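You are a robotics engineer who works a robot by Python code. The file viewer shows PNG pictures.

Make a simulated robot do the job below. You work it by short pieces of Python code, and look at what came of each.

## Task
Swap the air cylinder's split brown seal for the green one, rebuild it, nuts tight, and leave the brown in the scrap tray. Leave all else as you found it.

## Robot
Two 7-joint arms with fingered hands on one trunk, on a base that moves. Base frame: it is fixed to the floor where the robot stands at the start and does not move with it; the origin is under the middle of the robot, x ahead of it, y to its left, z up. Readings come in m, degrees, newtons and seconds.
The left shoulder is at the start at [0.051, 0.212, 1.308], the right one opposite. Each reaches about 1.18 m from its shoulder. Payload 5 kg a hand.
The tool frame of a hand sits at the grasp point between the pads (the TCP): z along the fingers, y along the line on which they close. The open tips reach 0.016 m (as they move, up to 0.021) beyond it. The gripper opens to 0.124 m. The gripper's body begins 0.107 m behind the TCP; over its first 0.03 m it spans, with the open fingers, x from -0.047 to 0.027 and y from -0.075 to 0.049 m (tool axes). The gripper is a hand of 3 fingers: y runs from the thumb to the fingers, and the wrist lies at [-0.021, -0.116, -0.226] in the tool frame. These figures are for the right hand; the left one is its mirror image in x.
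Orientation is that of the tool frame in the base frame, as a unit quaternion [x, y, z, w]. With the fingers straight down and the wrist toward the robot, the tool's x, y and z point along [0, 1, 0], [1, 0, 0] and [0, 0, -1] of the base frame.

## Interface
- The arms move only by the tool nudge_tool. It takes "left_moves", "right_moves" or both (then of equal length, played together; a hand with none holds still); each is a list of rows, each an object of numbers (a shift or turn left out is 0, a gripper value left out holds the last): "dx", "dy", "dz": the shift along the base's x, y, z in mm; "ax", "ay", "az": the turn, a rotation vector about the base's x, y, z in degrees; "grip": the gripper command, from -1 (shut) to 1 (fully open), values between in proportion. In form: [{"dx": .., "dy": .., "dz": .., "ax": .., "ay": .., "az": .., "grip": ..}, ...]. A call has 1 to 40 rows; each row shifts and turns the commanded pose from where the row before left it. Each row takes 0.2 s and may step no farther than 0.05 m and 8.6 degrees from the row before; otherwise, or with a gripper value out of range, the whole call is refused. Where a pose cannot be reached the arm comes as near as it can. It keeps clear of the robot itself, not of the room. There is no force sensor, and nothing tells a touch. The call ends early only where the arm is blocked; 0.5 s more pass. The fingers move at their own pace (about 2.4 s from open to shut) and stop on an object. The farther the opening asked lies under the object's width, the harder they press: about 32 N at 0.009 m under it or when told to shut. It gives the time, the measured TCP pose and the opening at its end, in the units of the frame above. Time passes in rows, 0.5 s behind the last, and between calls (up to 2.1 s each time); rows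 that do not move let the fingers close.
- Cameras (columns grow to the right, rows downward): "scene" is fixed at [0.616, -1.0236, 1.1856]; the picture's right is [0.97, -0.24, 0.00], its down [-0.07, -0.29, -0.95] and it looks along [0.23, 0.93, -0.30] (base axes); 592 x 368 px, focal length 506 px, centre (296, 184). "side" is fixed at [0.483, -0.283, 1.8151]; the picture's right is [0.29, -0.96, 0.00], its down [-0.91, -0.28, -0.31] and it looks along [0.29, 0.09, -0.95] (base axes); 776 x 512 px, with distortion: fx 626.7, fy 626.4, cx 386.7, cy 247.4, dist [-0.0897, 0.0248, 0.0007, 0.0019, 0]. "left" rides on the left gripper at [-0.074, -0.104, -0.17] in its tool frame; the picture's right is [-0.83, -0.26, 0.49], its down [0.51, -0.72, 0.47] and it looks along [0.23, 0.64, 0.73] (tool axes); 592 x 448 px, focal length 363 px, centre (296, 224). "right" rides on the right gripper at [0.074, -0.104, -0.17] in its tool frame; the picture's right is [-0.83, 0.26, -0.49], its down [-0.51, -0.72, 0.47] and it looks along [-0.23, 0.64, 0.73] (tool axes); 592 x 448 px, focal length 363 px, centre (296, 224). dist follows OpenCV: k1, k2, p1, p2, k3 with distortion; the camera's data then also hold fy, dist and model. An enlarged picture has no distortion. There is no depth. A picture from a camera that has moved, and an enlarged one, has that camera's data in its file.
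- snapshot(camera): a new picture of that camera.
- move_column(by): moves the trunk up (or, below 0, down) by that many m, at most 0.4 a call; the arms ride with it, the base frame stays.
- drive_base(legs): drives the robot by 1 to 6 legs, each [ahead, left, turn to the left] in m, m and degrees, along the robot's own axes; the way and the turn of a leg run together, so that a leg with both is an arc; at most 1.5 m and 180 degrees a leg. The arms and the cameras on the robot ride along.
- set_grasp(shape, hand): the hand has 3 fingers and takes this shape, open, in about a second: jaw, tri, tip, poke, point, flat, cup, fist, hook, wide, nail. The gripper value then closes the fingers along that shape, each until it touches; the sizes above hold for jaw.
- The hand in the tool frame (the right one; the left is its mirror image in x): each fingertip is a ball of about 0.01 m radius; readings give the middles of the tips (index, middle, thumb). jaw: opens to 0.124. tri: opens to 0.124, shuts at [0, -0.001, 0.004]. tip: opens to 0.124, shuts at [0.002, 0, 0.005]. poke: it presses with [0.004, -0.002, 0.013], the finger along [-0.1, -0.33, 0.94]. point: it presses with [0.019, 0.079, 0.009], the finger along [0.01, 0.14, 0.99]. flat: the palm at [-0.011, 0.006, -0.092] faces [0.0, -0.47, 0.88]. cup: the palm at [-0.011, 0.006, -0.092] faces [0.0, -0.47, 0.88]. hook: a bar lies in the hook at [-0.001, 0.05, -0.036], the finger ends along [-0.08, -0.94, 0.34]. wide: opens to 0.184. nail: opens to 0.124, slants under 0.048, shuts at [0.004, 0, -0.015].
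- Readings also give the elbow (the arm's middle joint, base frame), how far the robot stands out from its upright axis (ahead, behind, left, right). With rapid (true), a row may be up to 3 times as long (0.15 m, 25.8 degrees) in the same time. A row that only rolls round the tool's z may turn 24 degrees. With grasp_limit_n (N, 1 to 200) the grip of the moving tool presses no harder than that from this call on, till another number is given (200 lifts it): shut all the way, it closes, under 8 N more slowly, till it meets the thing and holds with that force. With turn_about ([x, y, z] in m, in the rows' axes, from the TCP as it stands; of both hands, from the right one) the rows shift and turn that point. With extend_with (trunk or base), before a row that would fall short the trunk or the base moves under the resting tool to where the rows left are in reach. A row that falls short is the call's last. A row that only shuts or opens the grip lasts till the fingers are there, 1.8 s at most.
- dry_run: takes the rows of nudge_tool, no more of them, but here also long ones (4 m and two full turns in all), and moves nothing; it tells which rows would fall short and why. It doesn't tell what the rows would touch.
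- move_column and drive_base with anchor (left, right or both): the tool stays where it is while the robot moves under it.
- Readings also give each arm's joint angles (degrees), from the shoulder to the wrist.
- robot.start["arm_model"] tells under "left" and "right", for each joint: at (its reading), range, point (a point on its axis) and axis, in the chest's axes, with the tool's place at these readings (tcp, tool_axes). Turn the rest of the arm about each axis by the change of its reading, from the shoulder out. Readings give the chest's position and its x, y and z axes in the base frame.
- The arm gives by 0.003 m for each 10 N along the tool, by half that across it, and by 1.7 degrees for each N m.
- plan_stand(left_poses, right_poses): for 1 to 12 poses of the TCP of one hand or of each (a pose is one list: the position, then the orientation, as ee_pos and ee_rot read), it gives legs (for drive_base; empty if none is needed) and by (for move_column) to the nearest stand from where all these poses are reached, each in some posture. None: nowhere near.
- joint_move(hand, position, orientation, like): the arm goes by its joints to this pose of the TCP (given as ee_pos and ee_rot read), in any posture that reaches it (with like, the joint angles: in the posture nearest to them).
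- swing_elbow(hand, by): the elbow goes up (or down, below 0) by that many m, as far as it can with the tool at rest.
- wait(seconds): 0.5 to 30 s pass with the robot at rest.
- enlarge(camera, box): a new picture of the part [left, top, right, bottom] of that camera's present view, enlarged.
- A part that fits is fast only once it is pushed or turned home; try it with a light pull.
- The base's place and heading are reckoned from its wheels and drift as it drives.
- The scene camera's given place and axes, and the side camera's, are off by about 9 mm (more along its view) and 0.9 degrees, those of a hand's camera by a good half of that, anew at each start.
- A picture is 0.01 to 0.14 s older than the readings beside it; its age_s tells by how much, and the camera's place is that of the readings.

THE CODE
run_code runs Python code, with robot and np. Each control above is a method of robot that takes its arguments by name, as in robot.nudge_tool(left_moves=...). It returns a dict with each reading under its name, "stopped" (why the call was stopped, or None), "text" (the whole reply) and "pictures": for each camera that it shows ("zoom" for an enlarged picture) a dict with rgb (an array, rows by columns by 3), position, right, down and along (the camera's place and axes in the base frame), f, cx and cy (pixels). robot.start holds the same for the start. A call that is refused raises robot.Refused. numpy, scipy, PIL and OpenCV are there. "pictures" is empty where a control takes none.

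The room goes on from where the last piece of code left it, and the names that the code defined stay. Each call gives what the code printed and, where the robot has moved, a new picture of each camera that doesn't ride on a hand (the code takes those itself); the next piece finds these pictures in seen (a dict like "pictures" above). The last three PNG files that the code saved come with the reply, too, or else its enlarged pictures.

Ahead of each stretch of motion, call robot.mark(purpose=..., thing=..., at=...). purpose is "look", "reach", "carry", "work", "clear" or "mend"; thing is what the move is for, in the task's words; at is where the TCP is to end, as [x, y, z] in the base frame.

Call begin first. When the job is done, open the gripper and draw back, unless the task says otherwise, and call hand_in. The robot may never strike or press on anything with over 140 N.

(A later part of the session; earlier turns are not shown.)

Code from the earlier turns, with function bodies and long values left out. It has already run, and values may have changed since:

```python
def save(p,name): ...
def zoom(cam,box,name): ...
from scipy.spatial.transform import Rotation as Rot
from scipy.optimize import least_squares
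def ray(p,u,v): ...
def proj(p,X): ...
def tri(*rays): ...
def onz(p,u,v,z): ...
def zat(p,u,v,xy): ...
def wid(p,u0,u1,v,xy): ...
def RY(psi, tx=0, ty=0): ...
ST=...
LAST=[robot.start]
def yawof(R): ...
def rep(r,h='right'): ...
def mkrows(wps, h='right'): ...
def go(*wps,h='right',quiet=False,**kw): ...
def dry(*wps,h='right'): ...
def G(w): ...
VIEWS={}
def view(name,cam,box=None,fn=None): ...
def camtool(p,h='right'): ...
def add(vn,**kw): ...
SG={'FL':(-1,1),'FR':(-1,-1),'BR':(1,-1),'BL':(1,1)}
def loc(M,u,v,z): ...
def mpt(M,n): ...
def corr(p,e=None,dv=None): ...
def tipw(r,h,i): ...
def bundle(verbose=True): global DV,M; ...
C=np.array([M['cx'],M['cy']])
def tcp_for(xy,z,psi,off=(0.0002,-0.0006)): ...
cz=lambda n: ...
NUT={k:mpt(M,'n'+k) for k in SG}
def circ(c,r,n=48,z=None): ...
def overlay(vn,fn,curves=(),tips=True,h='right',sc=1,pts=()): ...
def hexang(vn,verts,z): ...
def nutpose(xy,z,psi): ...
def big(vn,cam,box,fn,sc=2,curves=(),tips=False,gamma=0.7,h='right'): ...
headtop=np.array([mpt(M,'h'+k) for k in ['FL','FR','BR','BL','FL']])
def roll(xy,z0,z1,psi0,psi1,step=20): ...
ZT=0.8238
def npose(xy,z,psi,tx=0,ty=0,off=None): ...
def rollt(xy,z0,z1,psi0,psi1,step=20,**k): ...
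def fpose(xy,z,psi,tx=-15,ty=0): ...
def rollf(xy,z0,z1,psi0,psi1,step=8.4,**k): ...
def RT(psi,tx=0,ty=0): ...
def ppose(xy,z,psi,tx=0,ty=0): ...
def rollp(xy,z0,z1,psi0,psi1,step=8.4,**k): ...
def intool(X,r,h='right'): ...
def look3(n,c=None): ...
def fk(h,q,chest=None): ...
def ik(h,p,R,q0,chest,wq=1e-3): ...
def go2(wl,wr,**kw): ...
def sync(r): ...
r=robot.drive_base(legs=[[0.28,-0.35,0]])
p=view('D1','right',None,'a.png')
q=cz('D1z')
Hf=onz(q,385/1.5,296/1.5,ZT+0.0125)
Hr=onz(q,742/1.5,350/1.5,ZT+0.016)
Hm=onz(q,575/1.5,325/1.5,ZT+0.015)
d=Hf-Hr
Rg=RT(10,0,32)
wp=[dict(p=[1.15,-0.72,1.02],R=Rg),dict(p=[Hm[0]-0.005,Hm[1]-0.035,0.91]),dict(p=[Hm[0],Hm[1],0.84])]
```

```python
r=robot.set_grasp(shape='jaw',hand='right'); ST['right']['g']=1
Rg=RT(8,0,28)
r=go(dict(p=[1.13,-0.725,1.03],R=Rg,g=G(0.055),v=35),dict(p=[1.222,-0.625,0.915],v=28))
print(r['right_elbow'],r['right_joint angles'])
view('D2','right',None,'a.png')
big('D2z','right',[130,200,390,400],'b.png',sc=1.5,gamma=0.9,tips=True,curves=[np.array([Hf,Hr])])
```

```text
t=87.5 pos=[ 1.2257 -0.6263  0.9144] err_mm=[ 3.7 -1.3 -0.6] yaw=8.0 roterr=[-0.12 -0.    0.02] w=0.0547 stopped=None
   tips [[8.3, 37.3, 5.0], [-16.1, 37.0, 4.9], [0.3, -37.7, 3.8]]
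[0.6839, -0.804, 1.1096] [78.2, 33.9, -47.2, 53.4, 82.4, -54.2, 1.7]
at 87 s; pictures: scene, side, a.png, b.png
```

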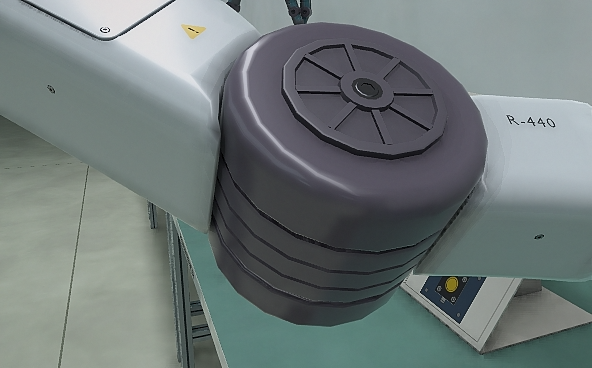

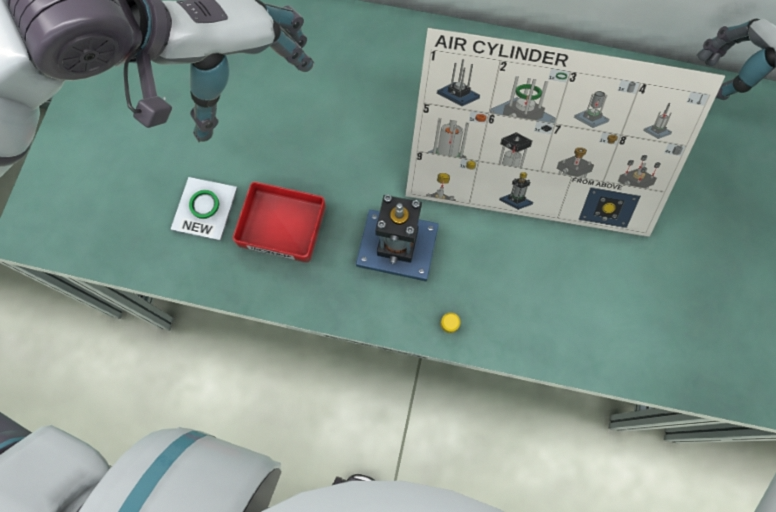

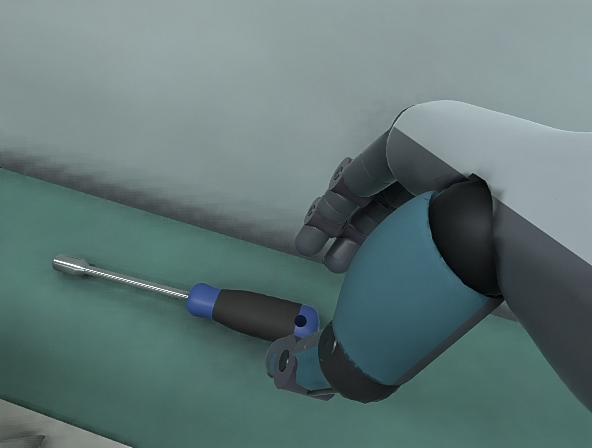

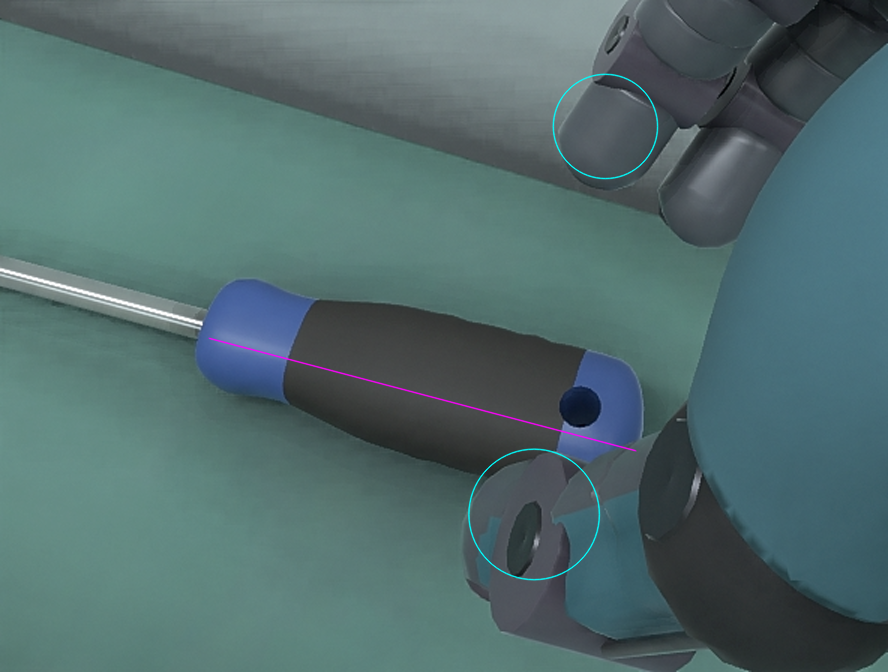

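```python
q2=cz('D2z'); print(camtool(q2))
print('hole',tri(ray(cz('D1z'),694/1.5,311/1.5),ray(q2,580/1.5,406/1.5)))
A1=onz(q2,300/1.5,352/1.5,ZT+0.0135); A2=onz(q2,572/1.5,421/1.5,ZT+0.0165); A0=onz(cz('D2'),54,262,ZT+0.0076)
print(A0,A1,A2,np.degrees(np.arctan2(*(A0-A2)[1::-1])),np.linalg.norm(A0-A2))
print('dia',wid(q2,0,0,0,A2[:2]),np.hypot(478-440,326-464)/1.5/q2['f']*((Hm-q2['position'])@q2['along']))
print('wall',onz(q2,660/1.5,213/1.5,ZT))
```

```text
(array([ 0.0737, -0.108 , -0.1665]), array([-31.9234,  48.6602, 144.1351]))
hole (array([ 1.2365, -0.6208,  0.8492]), [0.0, 0.0])
[ 1.2069 -0.4067  0.8314] [ 1.2274 -0.5547  0.8373] [ 1.2367 -0.6194  0.8403] 97.96092769353751 0.2149231901213257
dia 0.0 0.032393517974186915
wall [ 1.3093 -0.6154  0.8238]
at 87 s; pictures: none, as the robot has not moved
```

```python
PD=np.array([1.2295,-0.586,0.8465])
r=go(dict(p=PD+[0,-0.008,0.02],v=20),dict(p=PD,n=2))
big('D3z','right',[130,200,390,400],'a.png',sc=1.5,gamma=0.9,tips=True,curves=[np.array([A1,A2])])
```

```text
t=88.8 pos=[ 1.2308 -0.588   0.8449] err_mm=[ 1.3 -2.  -1.6] yaw=7.9 roterr=[-0.1  -0.14 -0.09] w=0.0547 stopped=None
   tips [[8.3, 37.3, 5.0], [-16.1, 37.0, 4.9], [0.3, -37.7, 3.8]]
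at 89 s; pictures: scene, side, a.png
```

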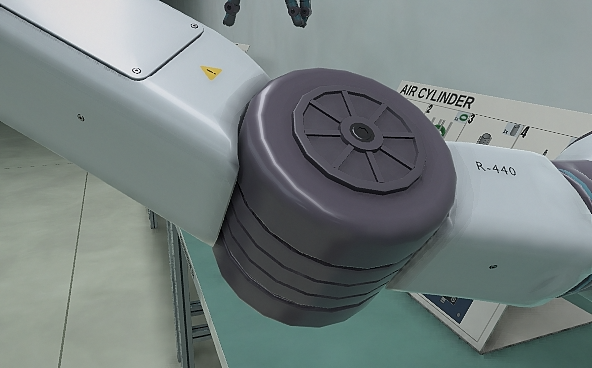

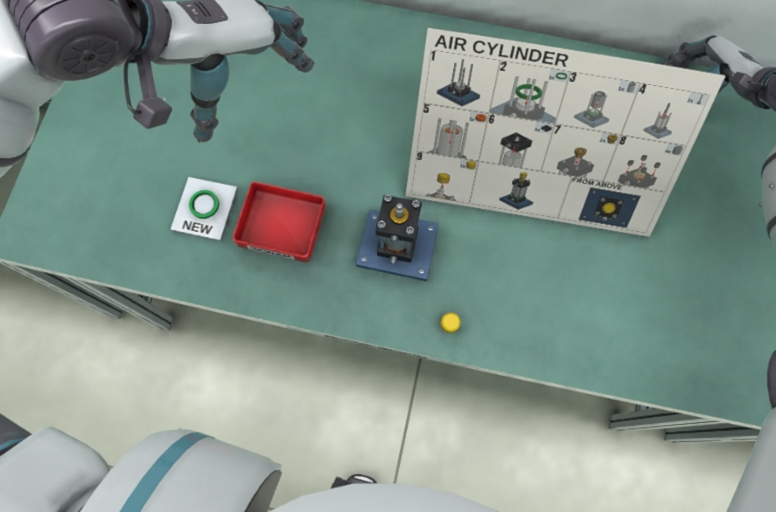

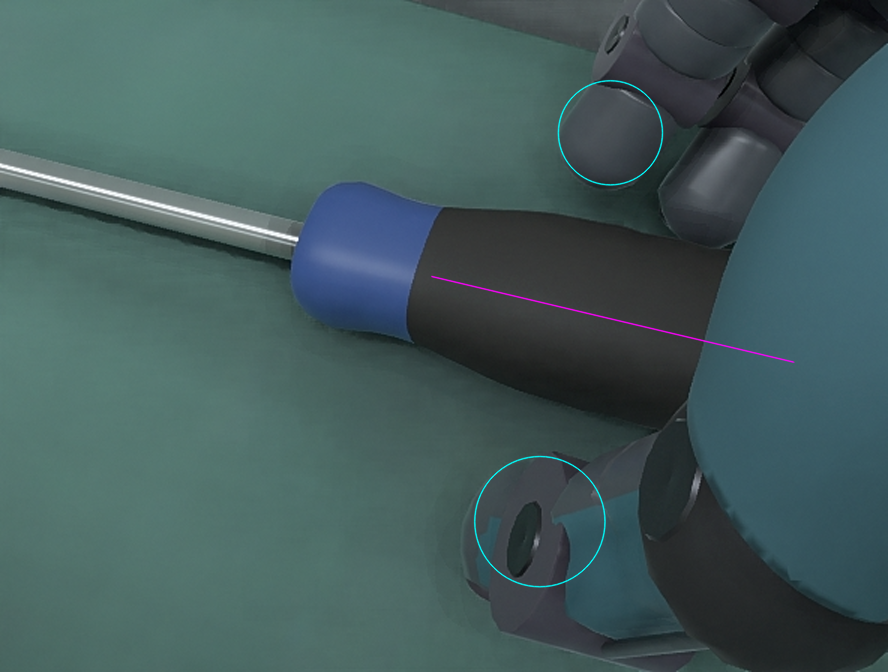

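```python
r=go(dict(g=-1),dict(n=2),grasp_limit_n=200)
view('D4','right',None,'a.png'); DRV_GRASP=dict(p=np.array(r['right_ee_pos']),R=Rot.from_quat(r['right_ee_rot']))
robot.mark(purpose='carry',thing='nut driver',at=[0.775,-0.181,1.18])
r=go(dict(d=[0,0,0.02],v=7))
view('D5','right',None,'b.png');
```

```text
t=91.5 pos=[ 1.2308 -0.5879  0.8454] err_mm=[ 1.3 -1.9 -1.1] yaw=7.9 roterr=[-0.1  -0.14 -0.09] w=0.0262 stopped=None
   tips [[8.1, 21.9, 4.8], [-14.7, 26.5, 3.8], [0.4, -20.5, 2.8]]
t=92.6 pos=[ 1.2284 -0.5892  0.8662] err_mm=[-1.1 -3.2 -0.3] yaw=7.9 roterr=[-0.37  0.1  -0.11] w=0.0243 stopped=None
   tips [[8.4, 20.6, 5.4], [-16.1, 25.9, 4.3], [-0.7, -20.7, 3.0]]
at 93 s; pictures: scene, side, a.png, b.png
```

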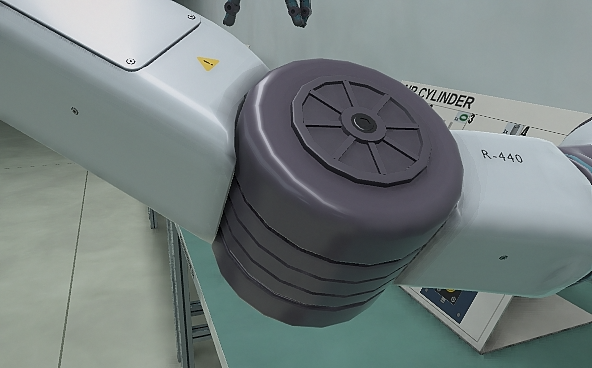

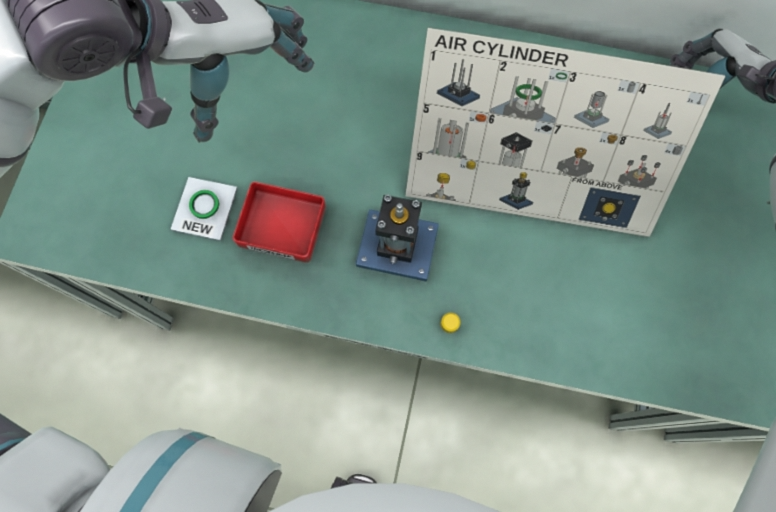

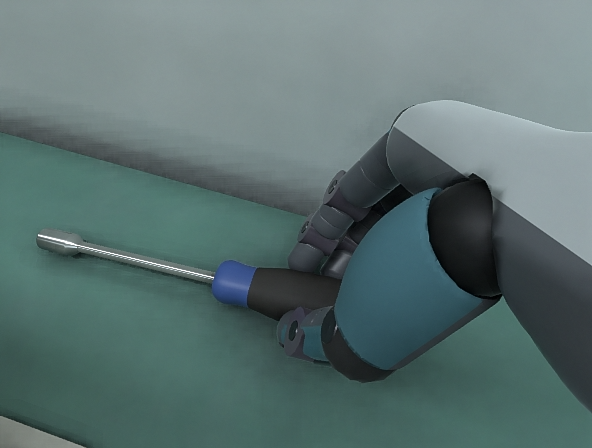

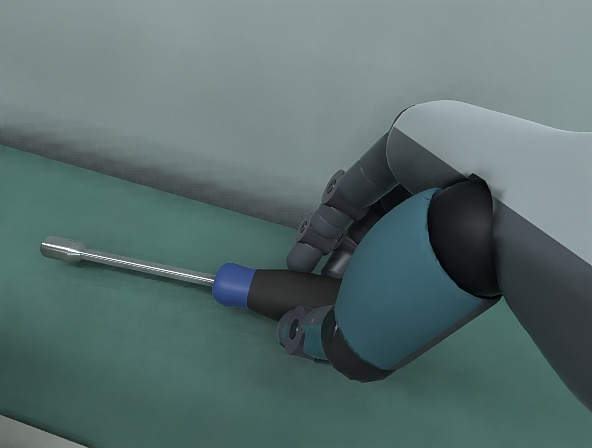

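```python
r=go(dict(p=[1.215,-0.64,0.95],v=25),dict(p=[1.17,-0.76,1.04],v=35),dict(p=[1.09,-0.84,1.09],v=35))
view('D6','right',None,'a.png');
```

```text
t=96.0 pos=[ 1.0932 -0.8407  1.0867] err_mm=[ 3.2 -0.7 -3.3] yaw=7.9 roterr=[-0.01 -0.21 -0.11] w=0.0238 stopped=None
   tips [[8.9, 22.2, 5.0], [-16.1, 25.9, 4.3], [1.0, -21.1, 3.5]]
at 96 s; pictures: scene, side, a.png
```

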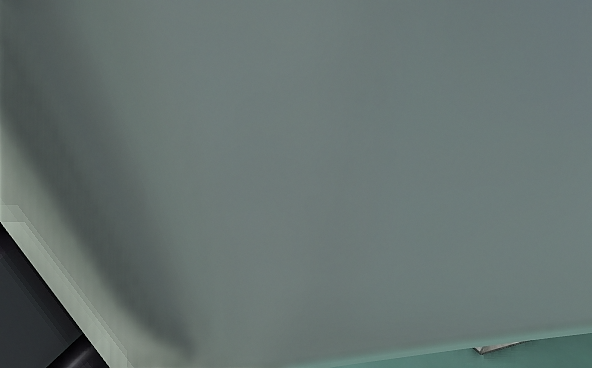

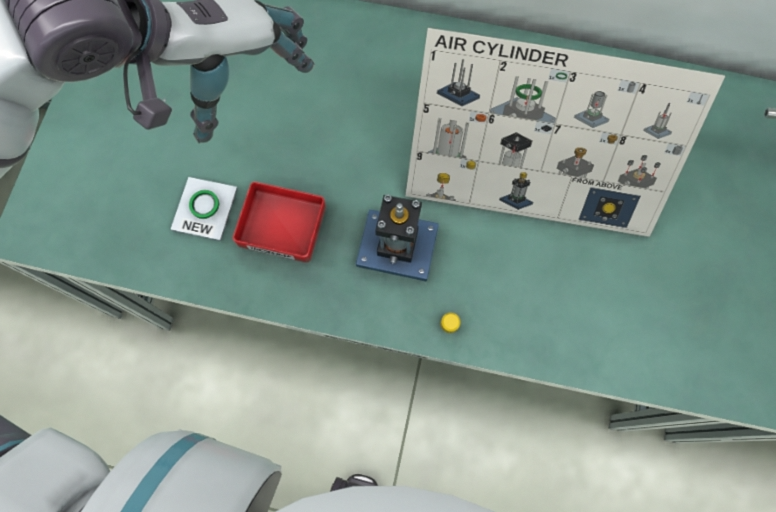

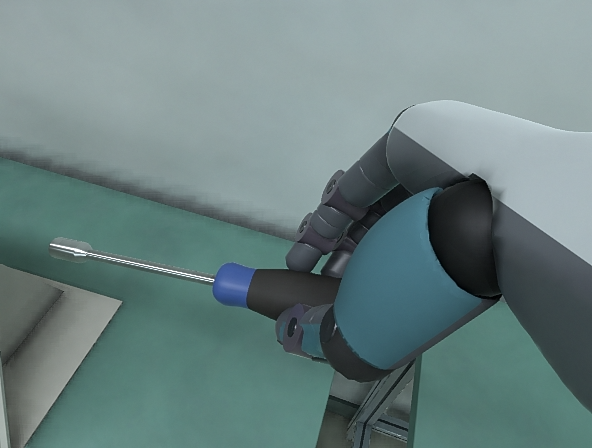

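```python
wp=[dict(p=[0.93,-0.74,1.19],R=RT(65,0,-55))]
dry(*wp)
r=go(*wp); print(r['right_elbow'],r['right_joint angles'])
view('D7','right',None,'a.png')
r=robot.drive_base(legs=[[-0.276,0.3435,0.1]]); print(r['text']); sync(r)
view('D8','right',None,'b.png');
```

```text
every row is in reach
right fingertips at the last pose, as now bent (base frame): [[0.94, -0.72, 1.178], [0.954, -0.723, 1.199], [0.924, -0.761, 1.186]]
t=99.1 pos=[ 0.9317 -0.7414  1.1887] err_mm=[ 1.7 -1.4 -1.3] yaw=65.1 roterr=[0.24 0.19 0.1 ] w=0.0237 stopped=None
   tips [[6.6, 21.9, 5.0], [-14.9, 25.5, 4.6], [1.1, -20.3, 2.6]]
[0.3687, -1.0344, 1.3025] [63.7, 88.0, -38.9, 129.7, 58.2, -38.7, -28.5]
clock: 103.2
left_ee_pos: [0.5325, 0.3291, 1.1901]
left_ee_rot: [0.868, 0.497, 0.001, 0.002]
left_grip_width: 0.1238
left_shape: jaw
left_fingertips: [[-0.0092, 0.0703, 0.0043], [0.0164, 0.0725, 0.0048], [0.0, -0.0711, 0.0022]]
left_joint angles: [60.0, 82.9, -20.9, 131.0, 88.5, -72.2, 16.1]
left_elbow: [0.1298, 0.6827, 1.2766]
right_ee_pos: [0.658, -0.3949, 1.189]
right_ee_rot: [0.193, 0.867, -0.098, 0.449]
right_grip_width: 0.024
right_shape: jaw
right_fingertips: [[0.0077, 0.0209, 0.0042], [-0.0158, 0.0255, 0.0038], [0.0011, -0.0203, 0.0026]]
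right_joint angles: [63.7, 88.0, -38.9, 129.7, 58.3, -38.7, -28.5]
right_elbow: [0.093, -0.6904, 1.299]
trunk travel left (down, up): [-0.496, 0.067]
robot x, y, heading: [-0.0002, 0.0032, -0.6]
stands out: [0.698, 0.26, 0.772, 0.771]
chest position: [0.0345, 0.0026, 1.3156]
chest axes: [[0.9392, -0.0065, -0.3434], [0.0067, 1.0, -0.0005], [0.3434, -0.0019, 0.9392]]
at 103 s; pictures: scene, side, a.png, b.png
```

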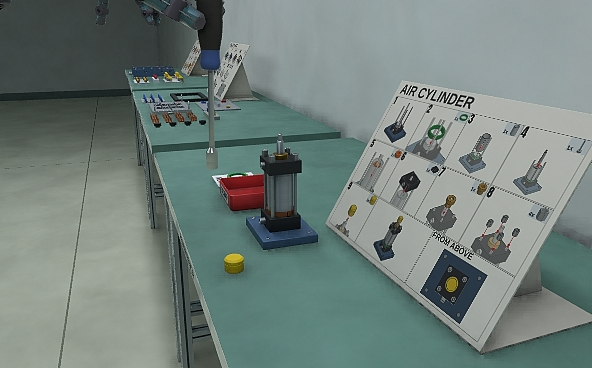

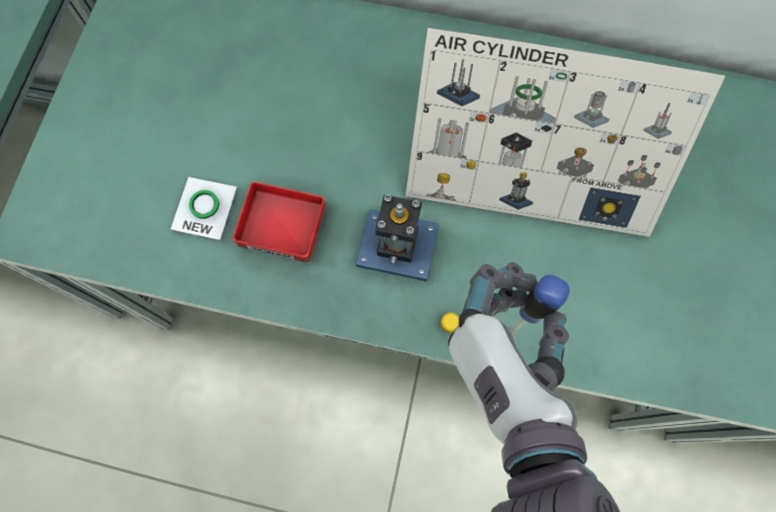

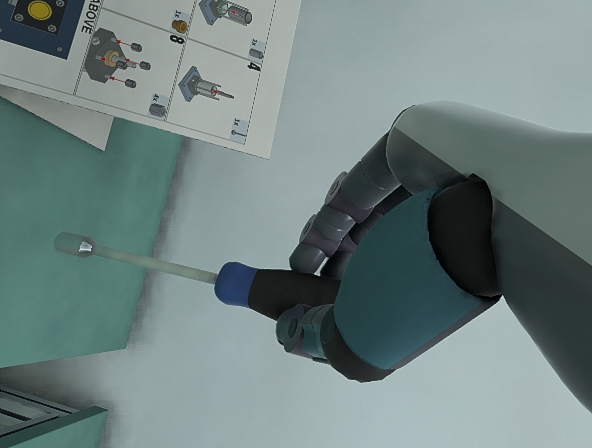

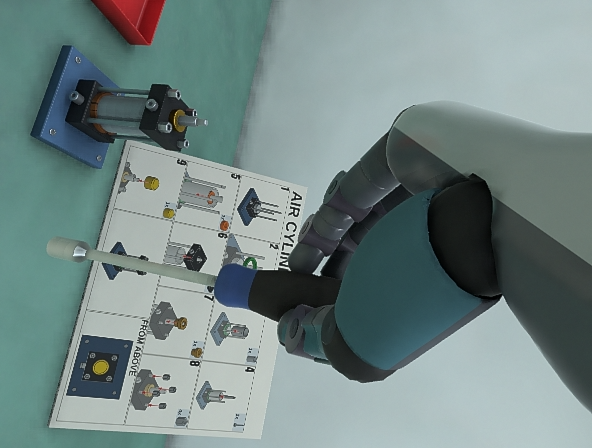

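```python
big('D8c','right',[25,40,215,175],'a.png',sc=1.5,gamma=0.8,curves=[circ(NUT[k],0.005) for k in NUT]+[circ(mpt(M,'s'+k),0.003) for k in SG])
big('D8s','scene',[150,40,270,180],'b.png',sc=1.5,gamma=0.8)
big('D8h','right',[35,205,255,320],'c.png',sc=1.5,gamma=0.8)
```

```text
at 103 s; pictures: a.png, b.png, c.png
```

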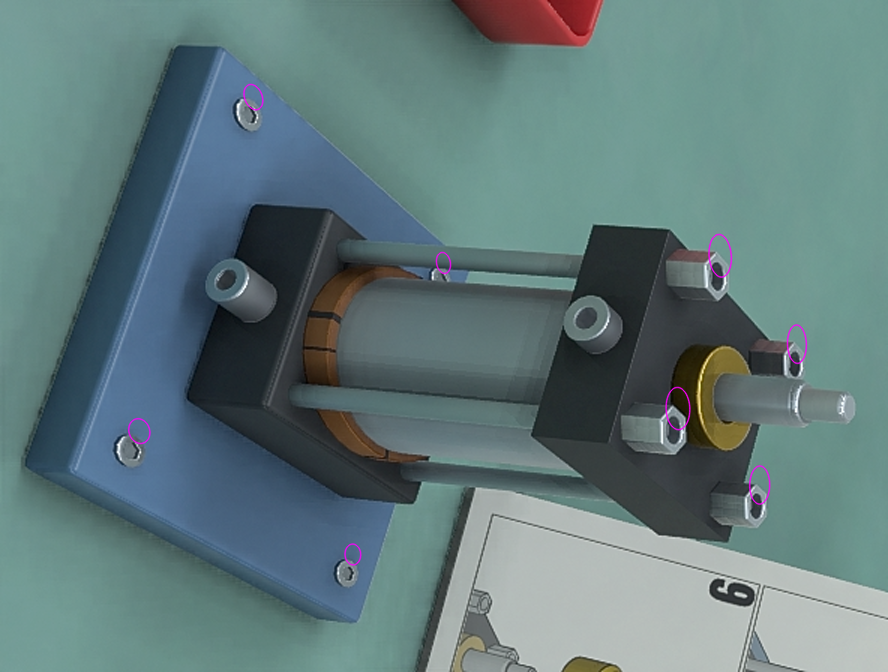

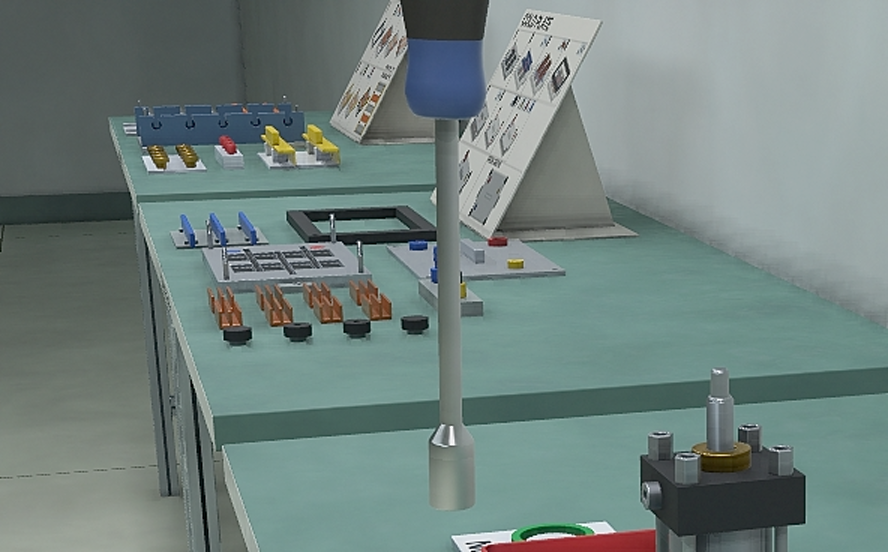

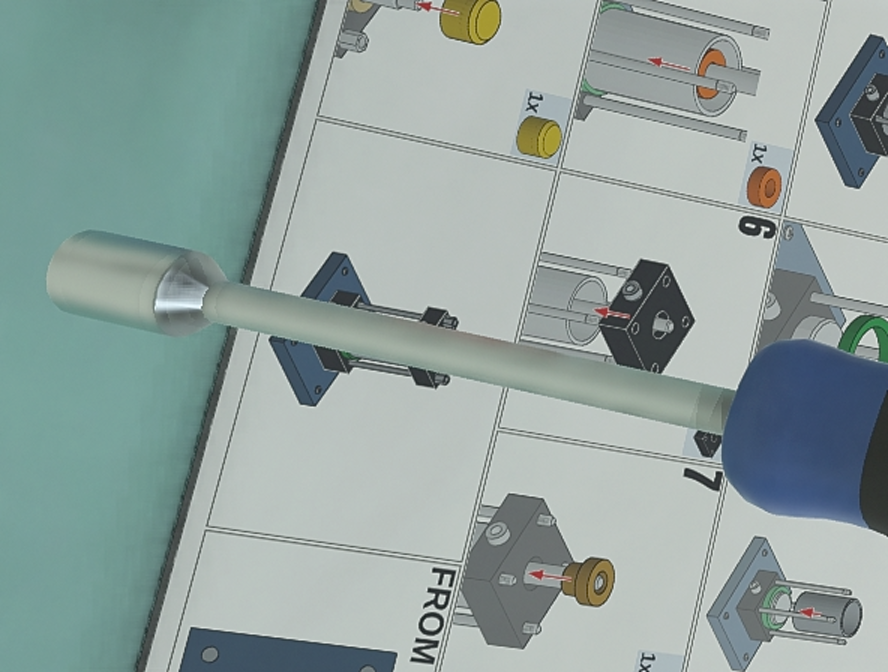

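```python
MW=dict(M)                      # the model as measured before the base moved
DRIFT=np.zeros(3)               # shift of the cylinder (x, y) and turn about it, in the present readings
CW=np.array([MW['cx'],MW['cy'],0])
_corr=corr
def corr(p,e=None,dv=None,drift=None):
    q=_corr(p,e,dv); D=DRIFT if drift is None else drift
    if p['cam'] in('side','scene'):
        Rz=Rot.from_euler('z',D[2],degrees=True)
        q['position']=Rz.apply(q['position']-CW)+CW+[D[0],D[1],0]
        for k in('right','down','along'): q[k]=Rz.apply(q[k])
    return q
def mdl(D): return dict(MW,cx=MW['cx']+D[0],cy=MW['cy']+D[1],yaw=MW['yaw']+D[2])
DOBS=[]; DTIP=[]
def dadd(vn,sc,**kw):
    for k,(u,v) in kw.items(): DOBS.append((vn,k,u/sc,v/sc))
def fitdrift():
    global DRIFT,M,NUT,C,headtop
    poses=sorted({VIEWS[o[0]]['r']['clock'] for o in DOBS})
    def f(x):
        m=mdl(x[:3]); out=[]
        for vn,k,u,v in DOBS:
            i=poses.index(VIEWS[vn]['r']['clock']); out+=list((proj(corr(VIEWS[vn],dv=x[3+6*i:9+6*i]),mpt(m,k))[0]-(u,v))/1.2)
        for i in range(len(poses)): out+=list(x[3+6*i:6+6*i]/0.001)+list(x[6+6*i:9+6*i]/0.002)
        out.append(x[2]/0.5)
        return np.array(out)
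    s=least_squares(f,np.zeros(3+6*len(poses)),x_scale=np.r_[.001,.001,.2,np.full(6*len(poses),.001)])
    DRIFT=s.x[:3]; M=mdl(DRIFT); NUT={k:mpt(M,'n'+k) for k in SG}; C=np.array([M['cx'],M['cy']]); headtop=np.array([mpt(M,'h'+k) for k in ['FL','FR','BR','BL','FL']])
    print('drift',DRIFT,'sd',np.sqrt(np.diag(np.linalg.inv(s.jac.T@s.jac)))[:3],'rms',np.sqrt(np.mean(s.fun**2)),s.x[3:].reshape(-1,6)*1000)
dadd('D8c',1.5,sFL=(248,113),sFR=(129,450),sBR=(346,572),nFL=(716,275),nFR=(674,429),nBR=(756,505),nBL=(793,358),pL=(227,278),pU=(587,318))
fitdrift()
def plane(p,a,b):
    o,d1=ray(p,*a); _,d2=ray(p,*b); n=np.cross(d1,d2); return o,n/np.linalg.norm(n)
def axis2(pl1,pl2):
    d=np.cross(pl1[1],pl2[1]); d/=np.linalg.norm(d); d*=-np.sign(d[2]); return d
s15=lambda *a: np.array(a)/1.5
d=axis2(plane(cz('D8s'),s15(446.5,130),s15(452,490)),plane(cz('D8h'),s15(700,405),s15(120,279)))
X,e=tri(ray(cz('D8s'),*s15(452,507)),ray(cz('D8h'),*s15(73,270)))
r=LAST[0]; Rr=Rot.from_quat(r['right_ee_rot'])
print('axis',d,'socket',X,e,'tool',intool(X,r),Rr.inv().apply(d))
```

```text
drift [-0.0009 -0.0068 -0.0063] sd [0.0015 0.0014 0.2464] rms 0.7876840478921389 [[ 0.     -0.     -1.1644 -1.6493 -0.0143  0.0058]]
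axis [-0.0316  0.0179 -0.9993] socket [ 0.665  -0.3953  1.0041] [0.4, 0.4] tool [0.1471 0.002  0.1121] [ 0.8367 -0.0005  0.5477]
at 103 s; pictures: none, as the robot has not moved
```

```python
SK=np.array([0.1471,0.002,0.1121]); DA=np.array([0.147,0.0005,0.106]); DA/=np.linalg.norm(DA)
def dR(psi):
    # hand heading psi with the driver's axis straight down
    R=RT(psi,0,-54); a=R.apply(DA); v=np.cross(a,[0,0,-1]); return Rot.from_rotvec(v/np.linalg.norm(v)*np.arcsin(np.linalg.norm(v)))*R
def dpose(xy,z,psi):
    R=dR(psi); return dict(p=np.r_[xy,z]-R.apply(SK),R=R)
def rolld(xy,z0,z1,psi0,psi1,step=8.4):
    n=int(np.ceil(abs(psi1-psi0)/step-1e-6))
    return [dict(**dpose(xy,z0+(z1-z0)*(i+1)/n,psi0+(psi1-psi0)*(i+1)/n),w=25.5) for i in range(n)]
xy=NUT['FL'][:2]
wp=[dict(**dpose(xy+[-0.02,-0.01],1.0,15),v=30),dict(**dpose(xy,0.983,10),n=3)]
dry(*wp,*rolld(xy,0.965,0.965,10,190,15))
robot.mark(purpose='carry',thing='nut driver',at=list(wp[1]['p']))
r=go(*wp)
def lookd(n,c):
    c=np.array(c)
    for cam,suf,fn,hw in(('scene','z','a.png',30),('right','h','b.png',45),('side','s','c.png',30)):
        p=corr(dict(robot.snapshot(camera=cam)['pictures'][cam],cam=cam)); u,v=proj(p,c+[0,0,0.005])[0]
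        W,H=p['rgb'].shape[1],p['rgb'].shape[0]; hh=hw*H/W; u=np.clip(u,hw,W-hw); v=np.clip(v,hh,H-hh)
        big(n+suf,cam,[u-hw,v-hh,u+hw,v+hh],fn,sc=1.5 if cam!='side' else 1,curves=[circ(c,0.005)],gamma=0.8)
lookd('E1',NUT['FL'])
```

```text
right hand would fall short: row 17 (row 17: joint 6, 7 at its end (1 is at the shoulder); short by 0.002 m and 6.0 degrees; no clear posture reaches the last pose from here; it does with the base 0.1 m ahead and 0.0 to the left; it does with the tool turned by [2.0, -9.0, -12.0] degrees about the base axes; with extend_with the robot looks for a place from which the rows are in reach)
right fingertips at the last pose, as now bent (base frame): [[0.757, -0.198, 1.139], [0.75, -0.186, 1.16], [0.798, -0.188, 1.147]]
t=105.8 pos=[ 0.7725 -0.1829  1.1663] err_mm=[ 0.6701  0.2563 -1.5856] yaw=9.9 roterr=[-0.28  0.24 -0.1 ] w=0.0243 stopped=None
   tips [[8.7, 19.7, 4.7], [-15.8, 25.5, 3.8], [1.1, -20.3, 2.6]]
at 106 s; pictures: scene, side, a.png, b.png, c.png
```

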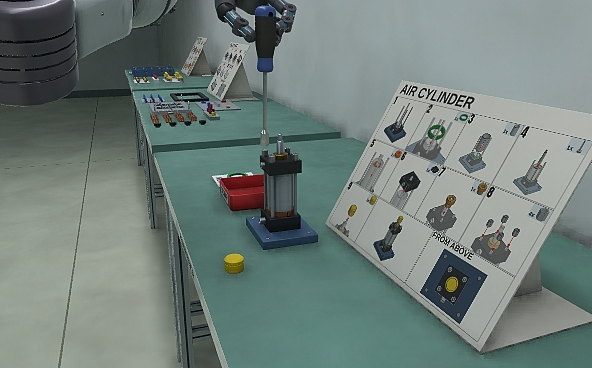

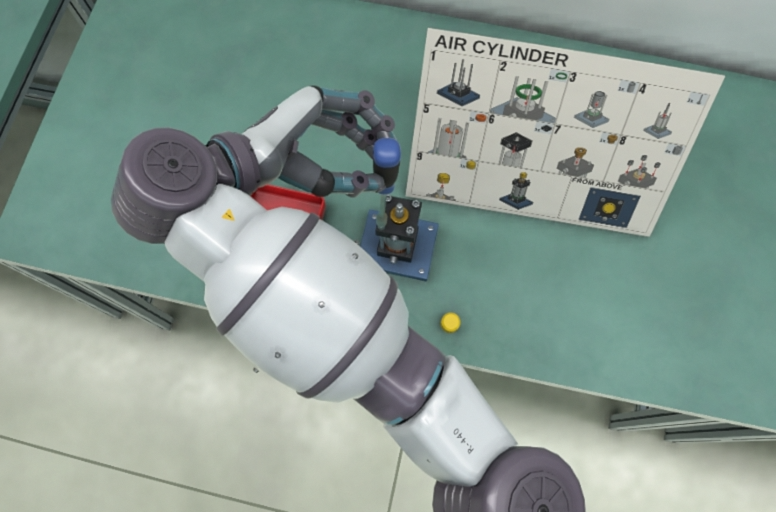

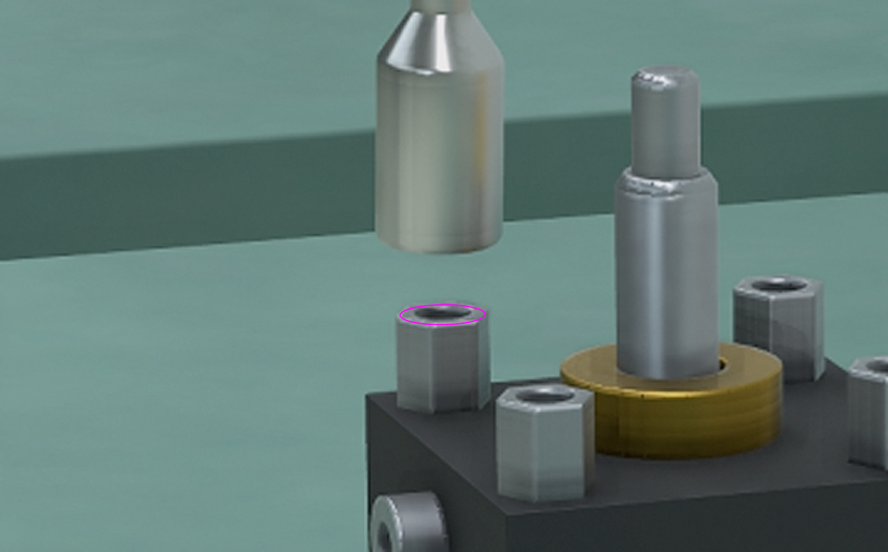

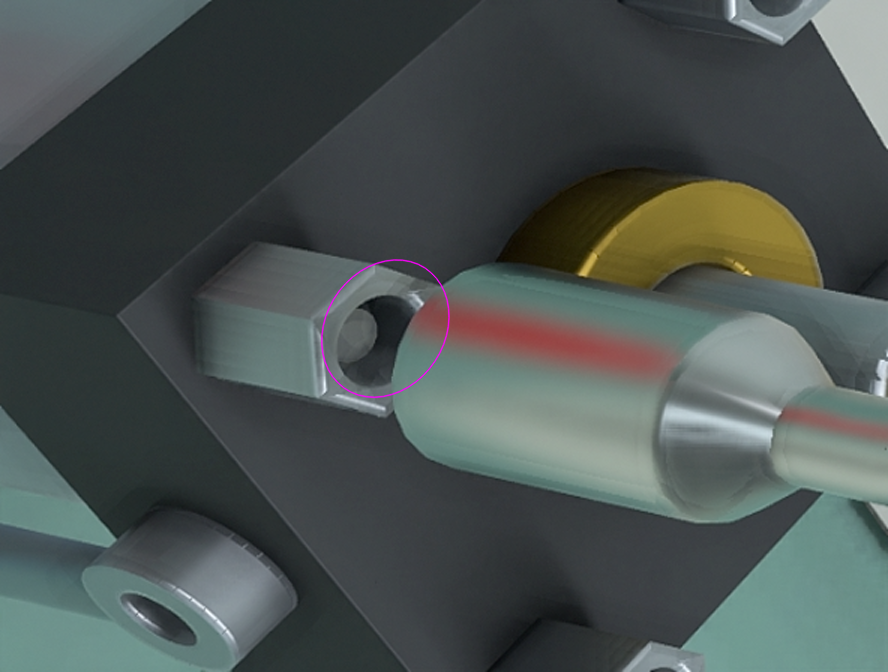

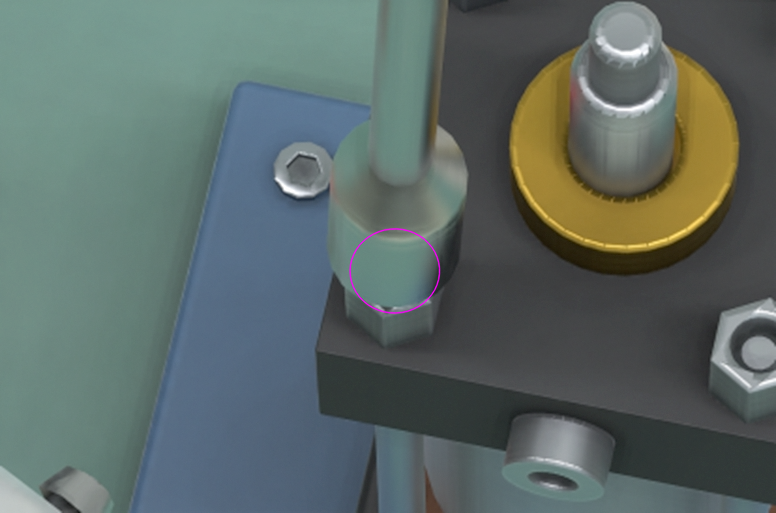

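```python
xyd=xy+[0.0005,-0.0003]
robot.mark(purpose='work',thing='front-left nut',at=list(dpose(xyd,0.966,10)['p']))
r=go(dict(**dpose(xyd,0.977,10),n=2),dict(**dpose(xyd,0.9715,10),n=3))
lookd('E2',NUT['FL'])
```

```text
t=107.1 pos=[ 0.7711 -0.1846  1.1574] err_mm=[-1.2299 -1.1437  1.0144] yaw=10.0 roterr=[ 0.01 -0.14  0.01] w=0.0244 stopped=None
   tips [[8.7, 19.7, 4.7], [-15.8, 25.5, 3.8], [-0.2, -21.0, 3.1]]
at 107 s; pictures: scene, side, a.png, b.png, c.png
```

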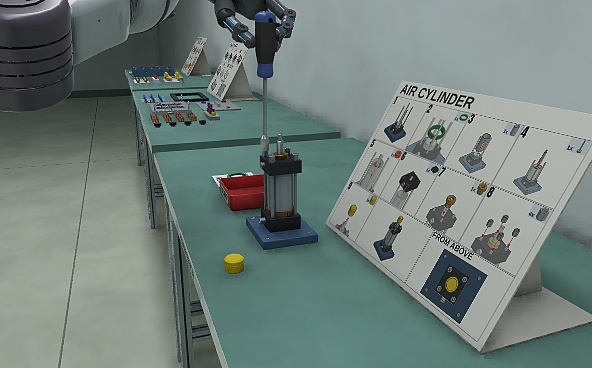

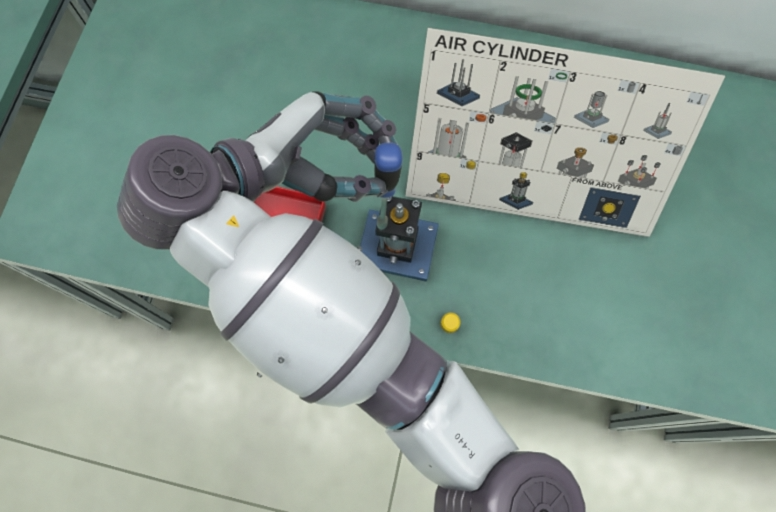

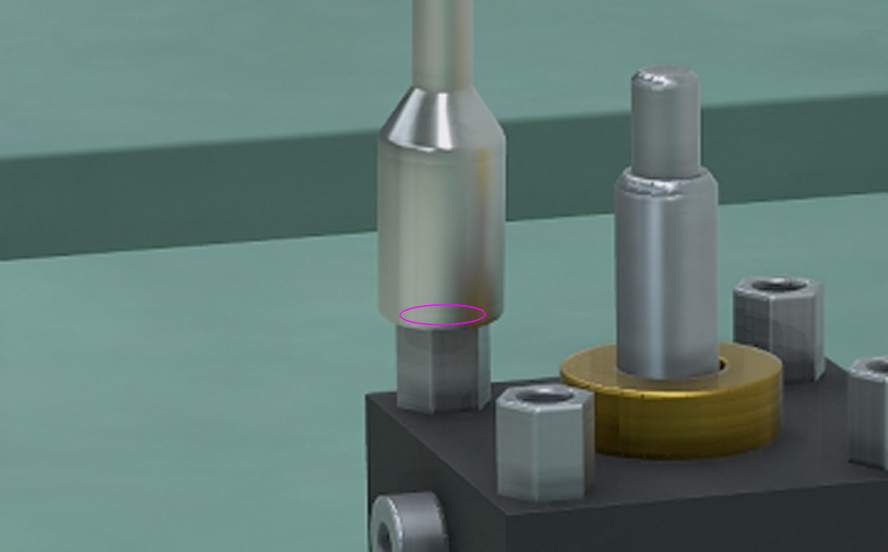

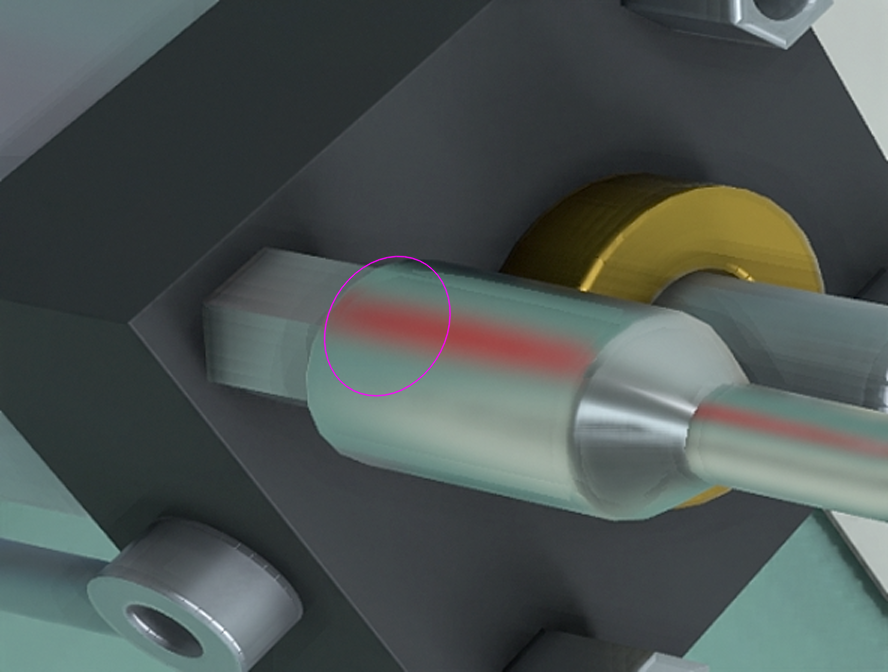

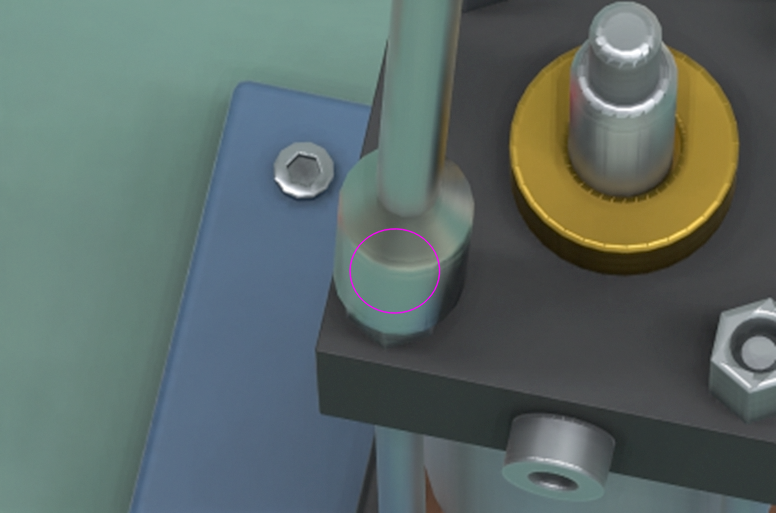

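```python
xyd=xy+[0.0007,0.0005]
r=go(dict(**dpose(xyd,0.9705,10)),*rolld(xyd,0.9705,0.968,10,40,5))
lookd('E3',NUT['FL'])
```

```text
t=108.9 pos=[ 0.7696 -0.1853  1.1565] err_mm=[-0.962  -0.8751  3.6144] yaw=40.1 roterr=[-0.25 -0.24  0.15] w=0.0248 stopped=None
   tips [[8.7, 19.7, 4.7], [-15.8, 25.5, 3.8], [-0.2, -21.0, 3.1]]
at 109 s; pictures: scene, side, a.png, b.png, c.png
```

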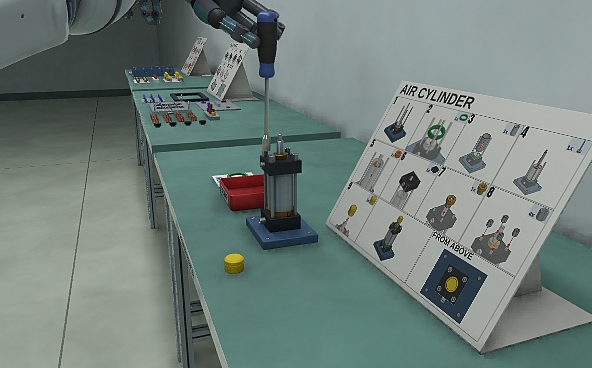

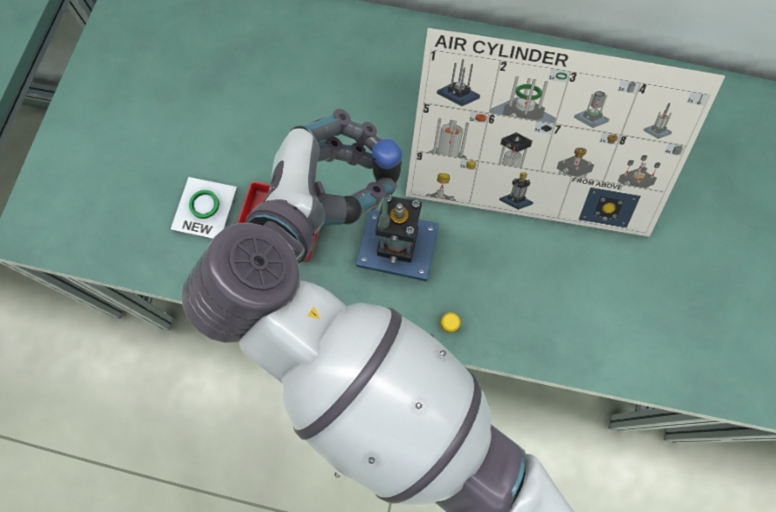

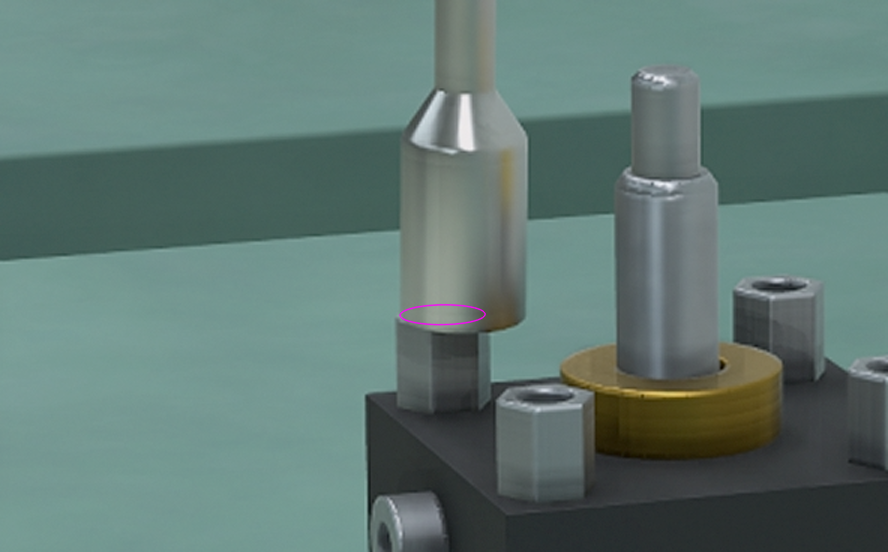

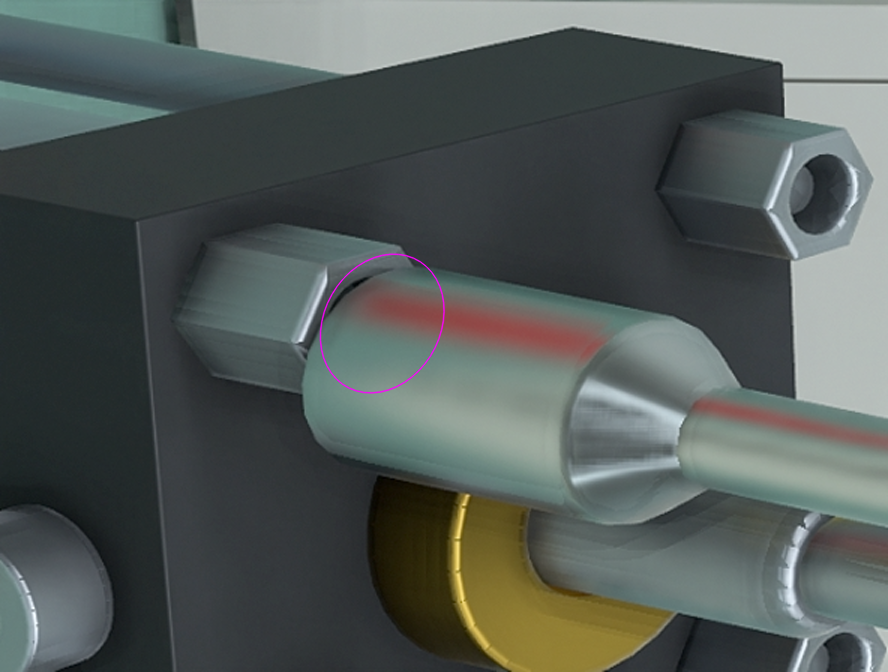

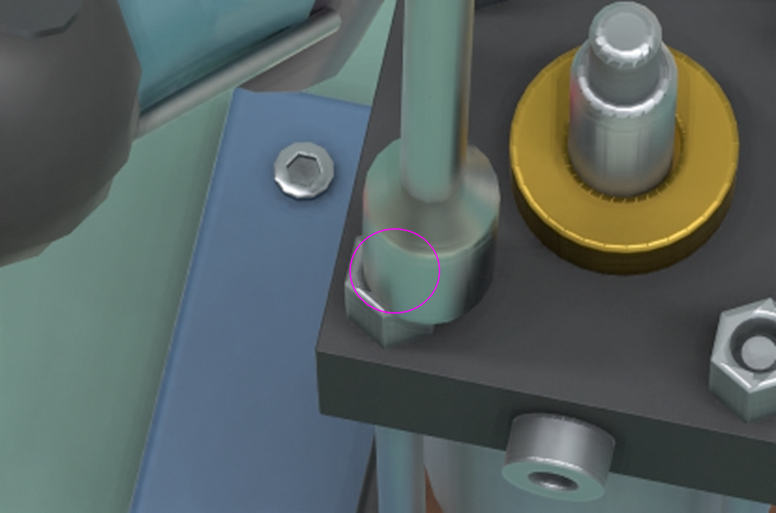

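```python
robot.mark(purpose='mend',thing='nut driver',at=list(dpose(C,1.012,25)['p']))
r=go(dict(d=[0,0,0.012],n=2),dict(**dpose(xy,1.016,32),n=2),dict(**dpose(C+[0.0005,0.0005],1.0125,25),n=3))
lookd('E4',[*C,1.0065])
```

```text
t=111.3 pos=[ 0.7945 -0.203   1.1971] err_mm=[ 0.5801 -0.5802 -0.2856] yaw=25.1 roterr=[0.06 0.21 0.06] w=0.0218 stopped=None
   tips [[9.6, 18.6, 3.5], [-17.4, 24.9, 4.6], [0.8, -20.3, 2.8]]
at 111 s; pictures: scene, side, a.png, b.png, c.png
```

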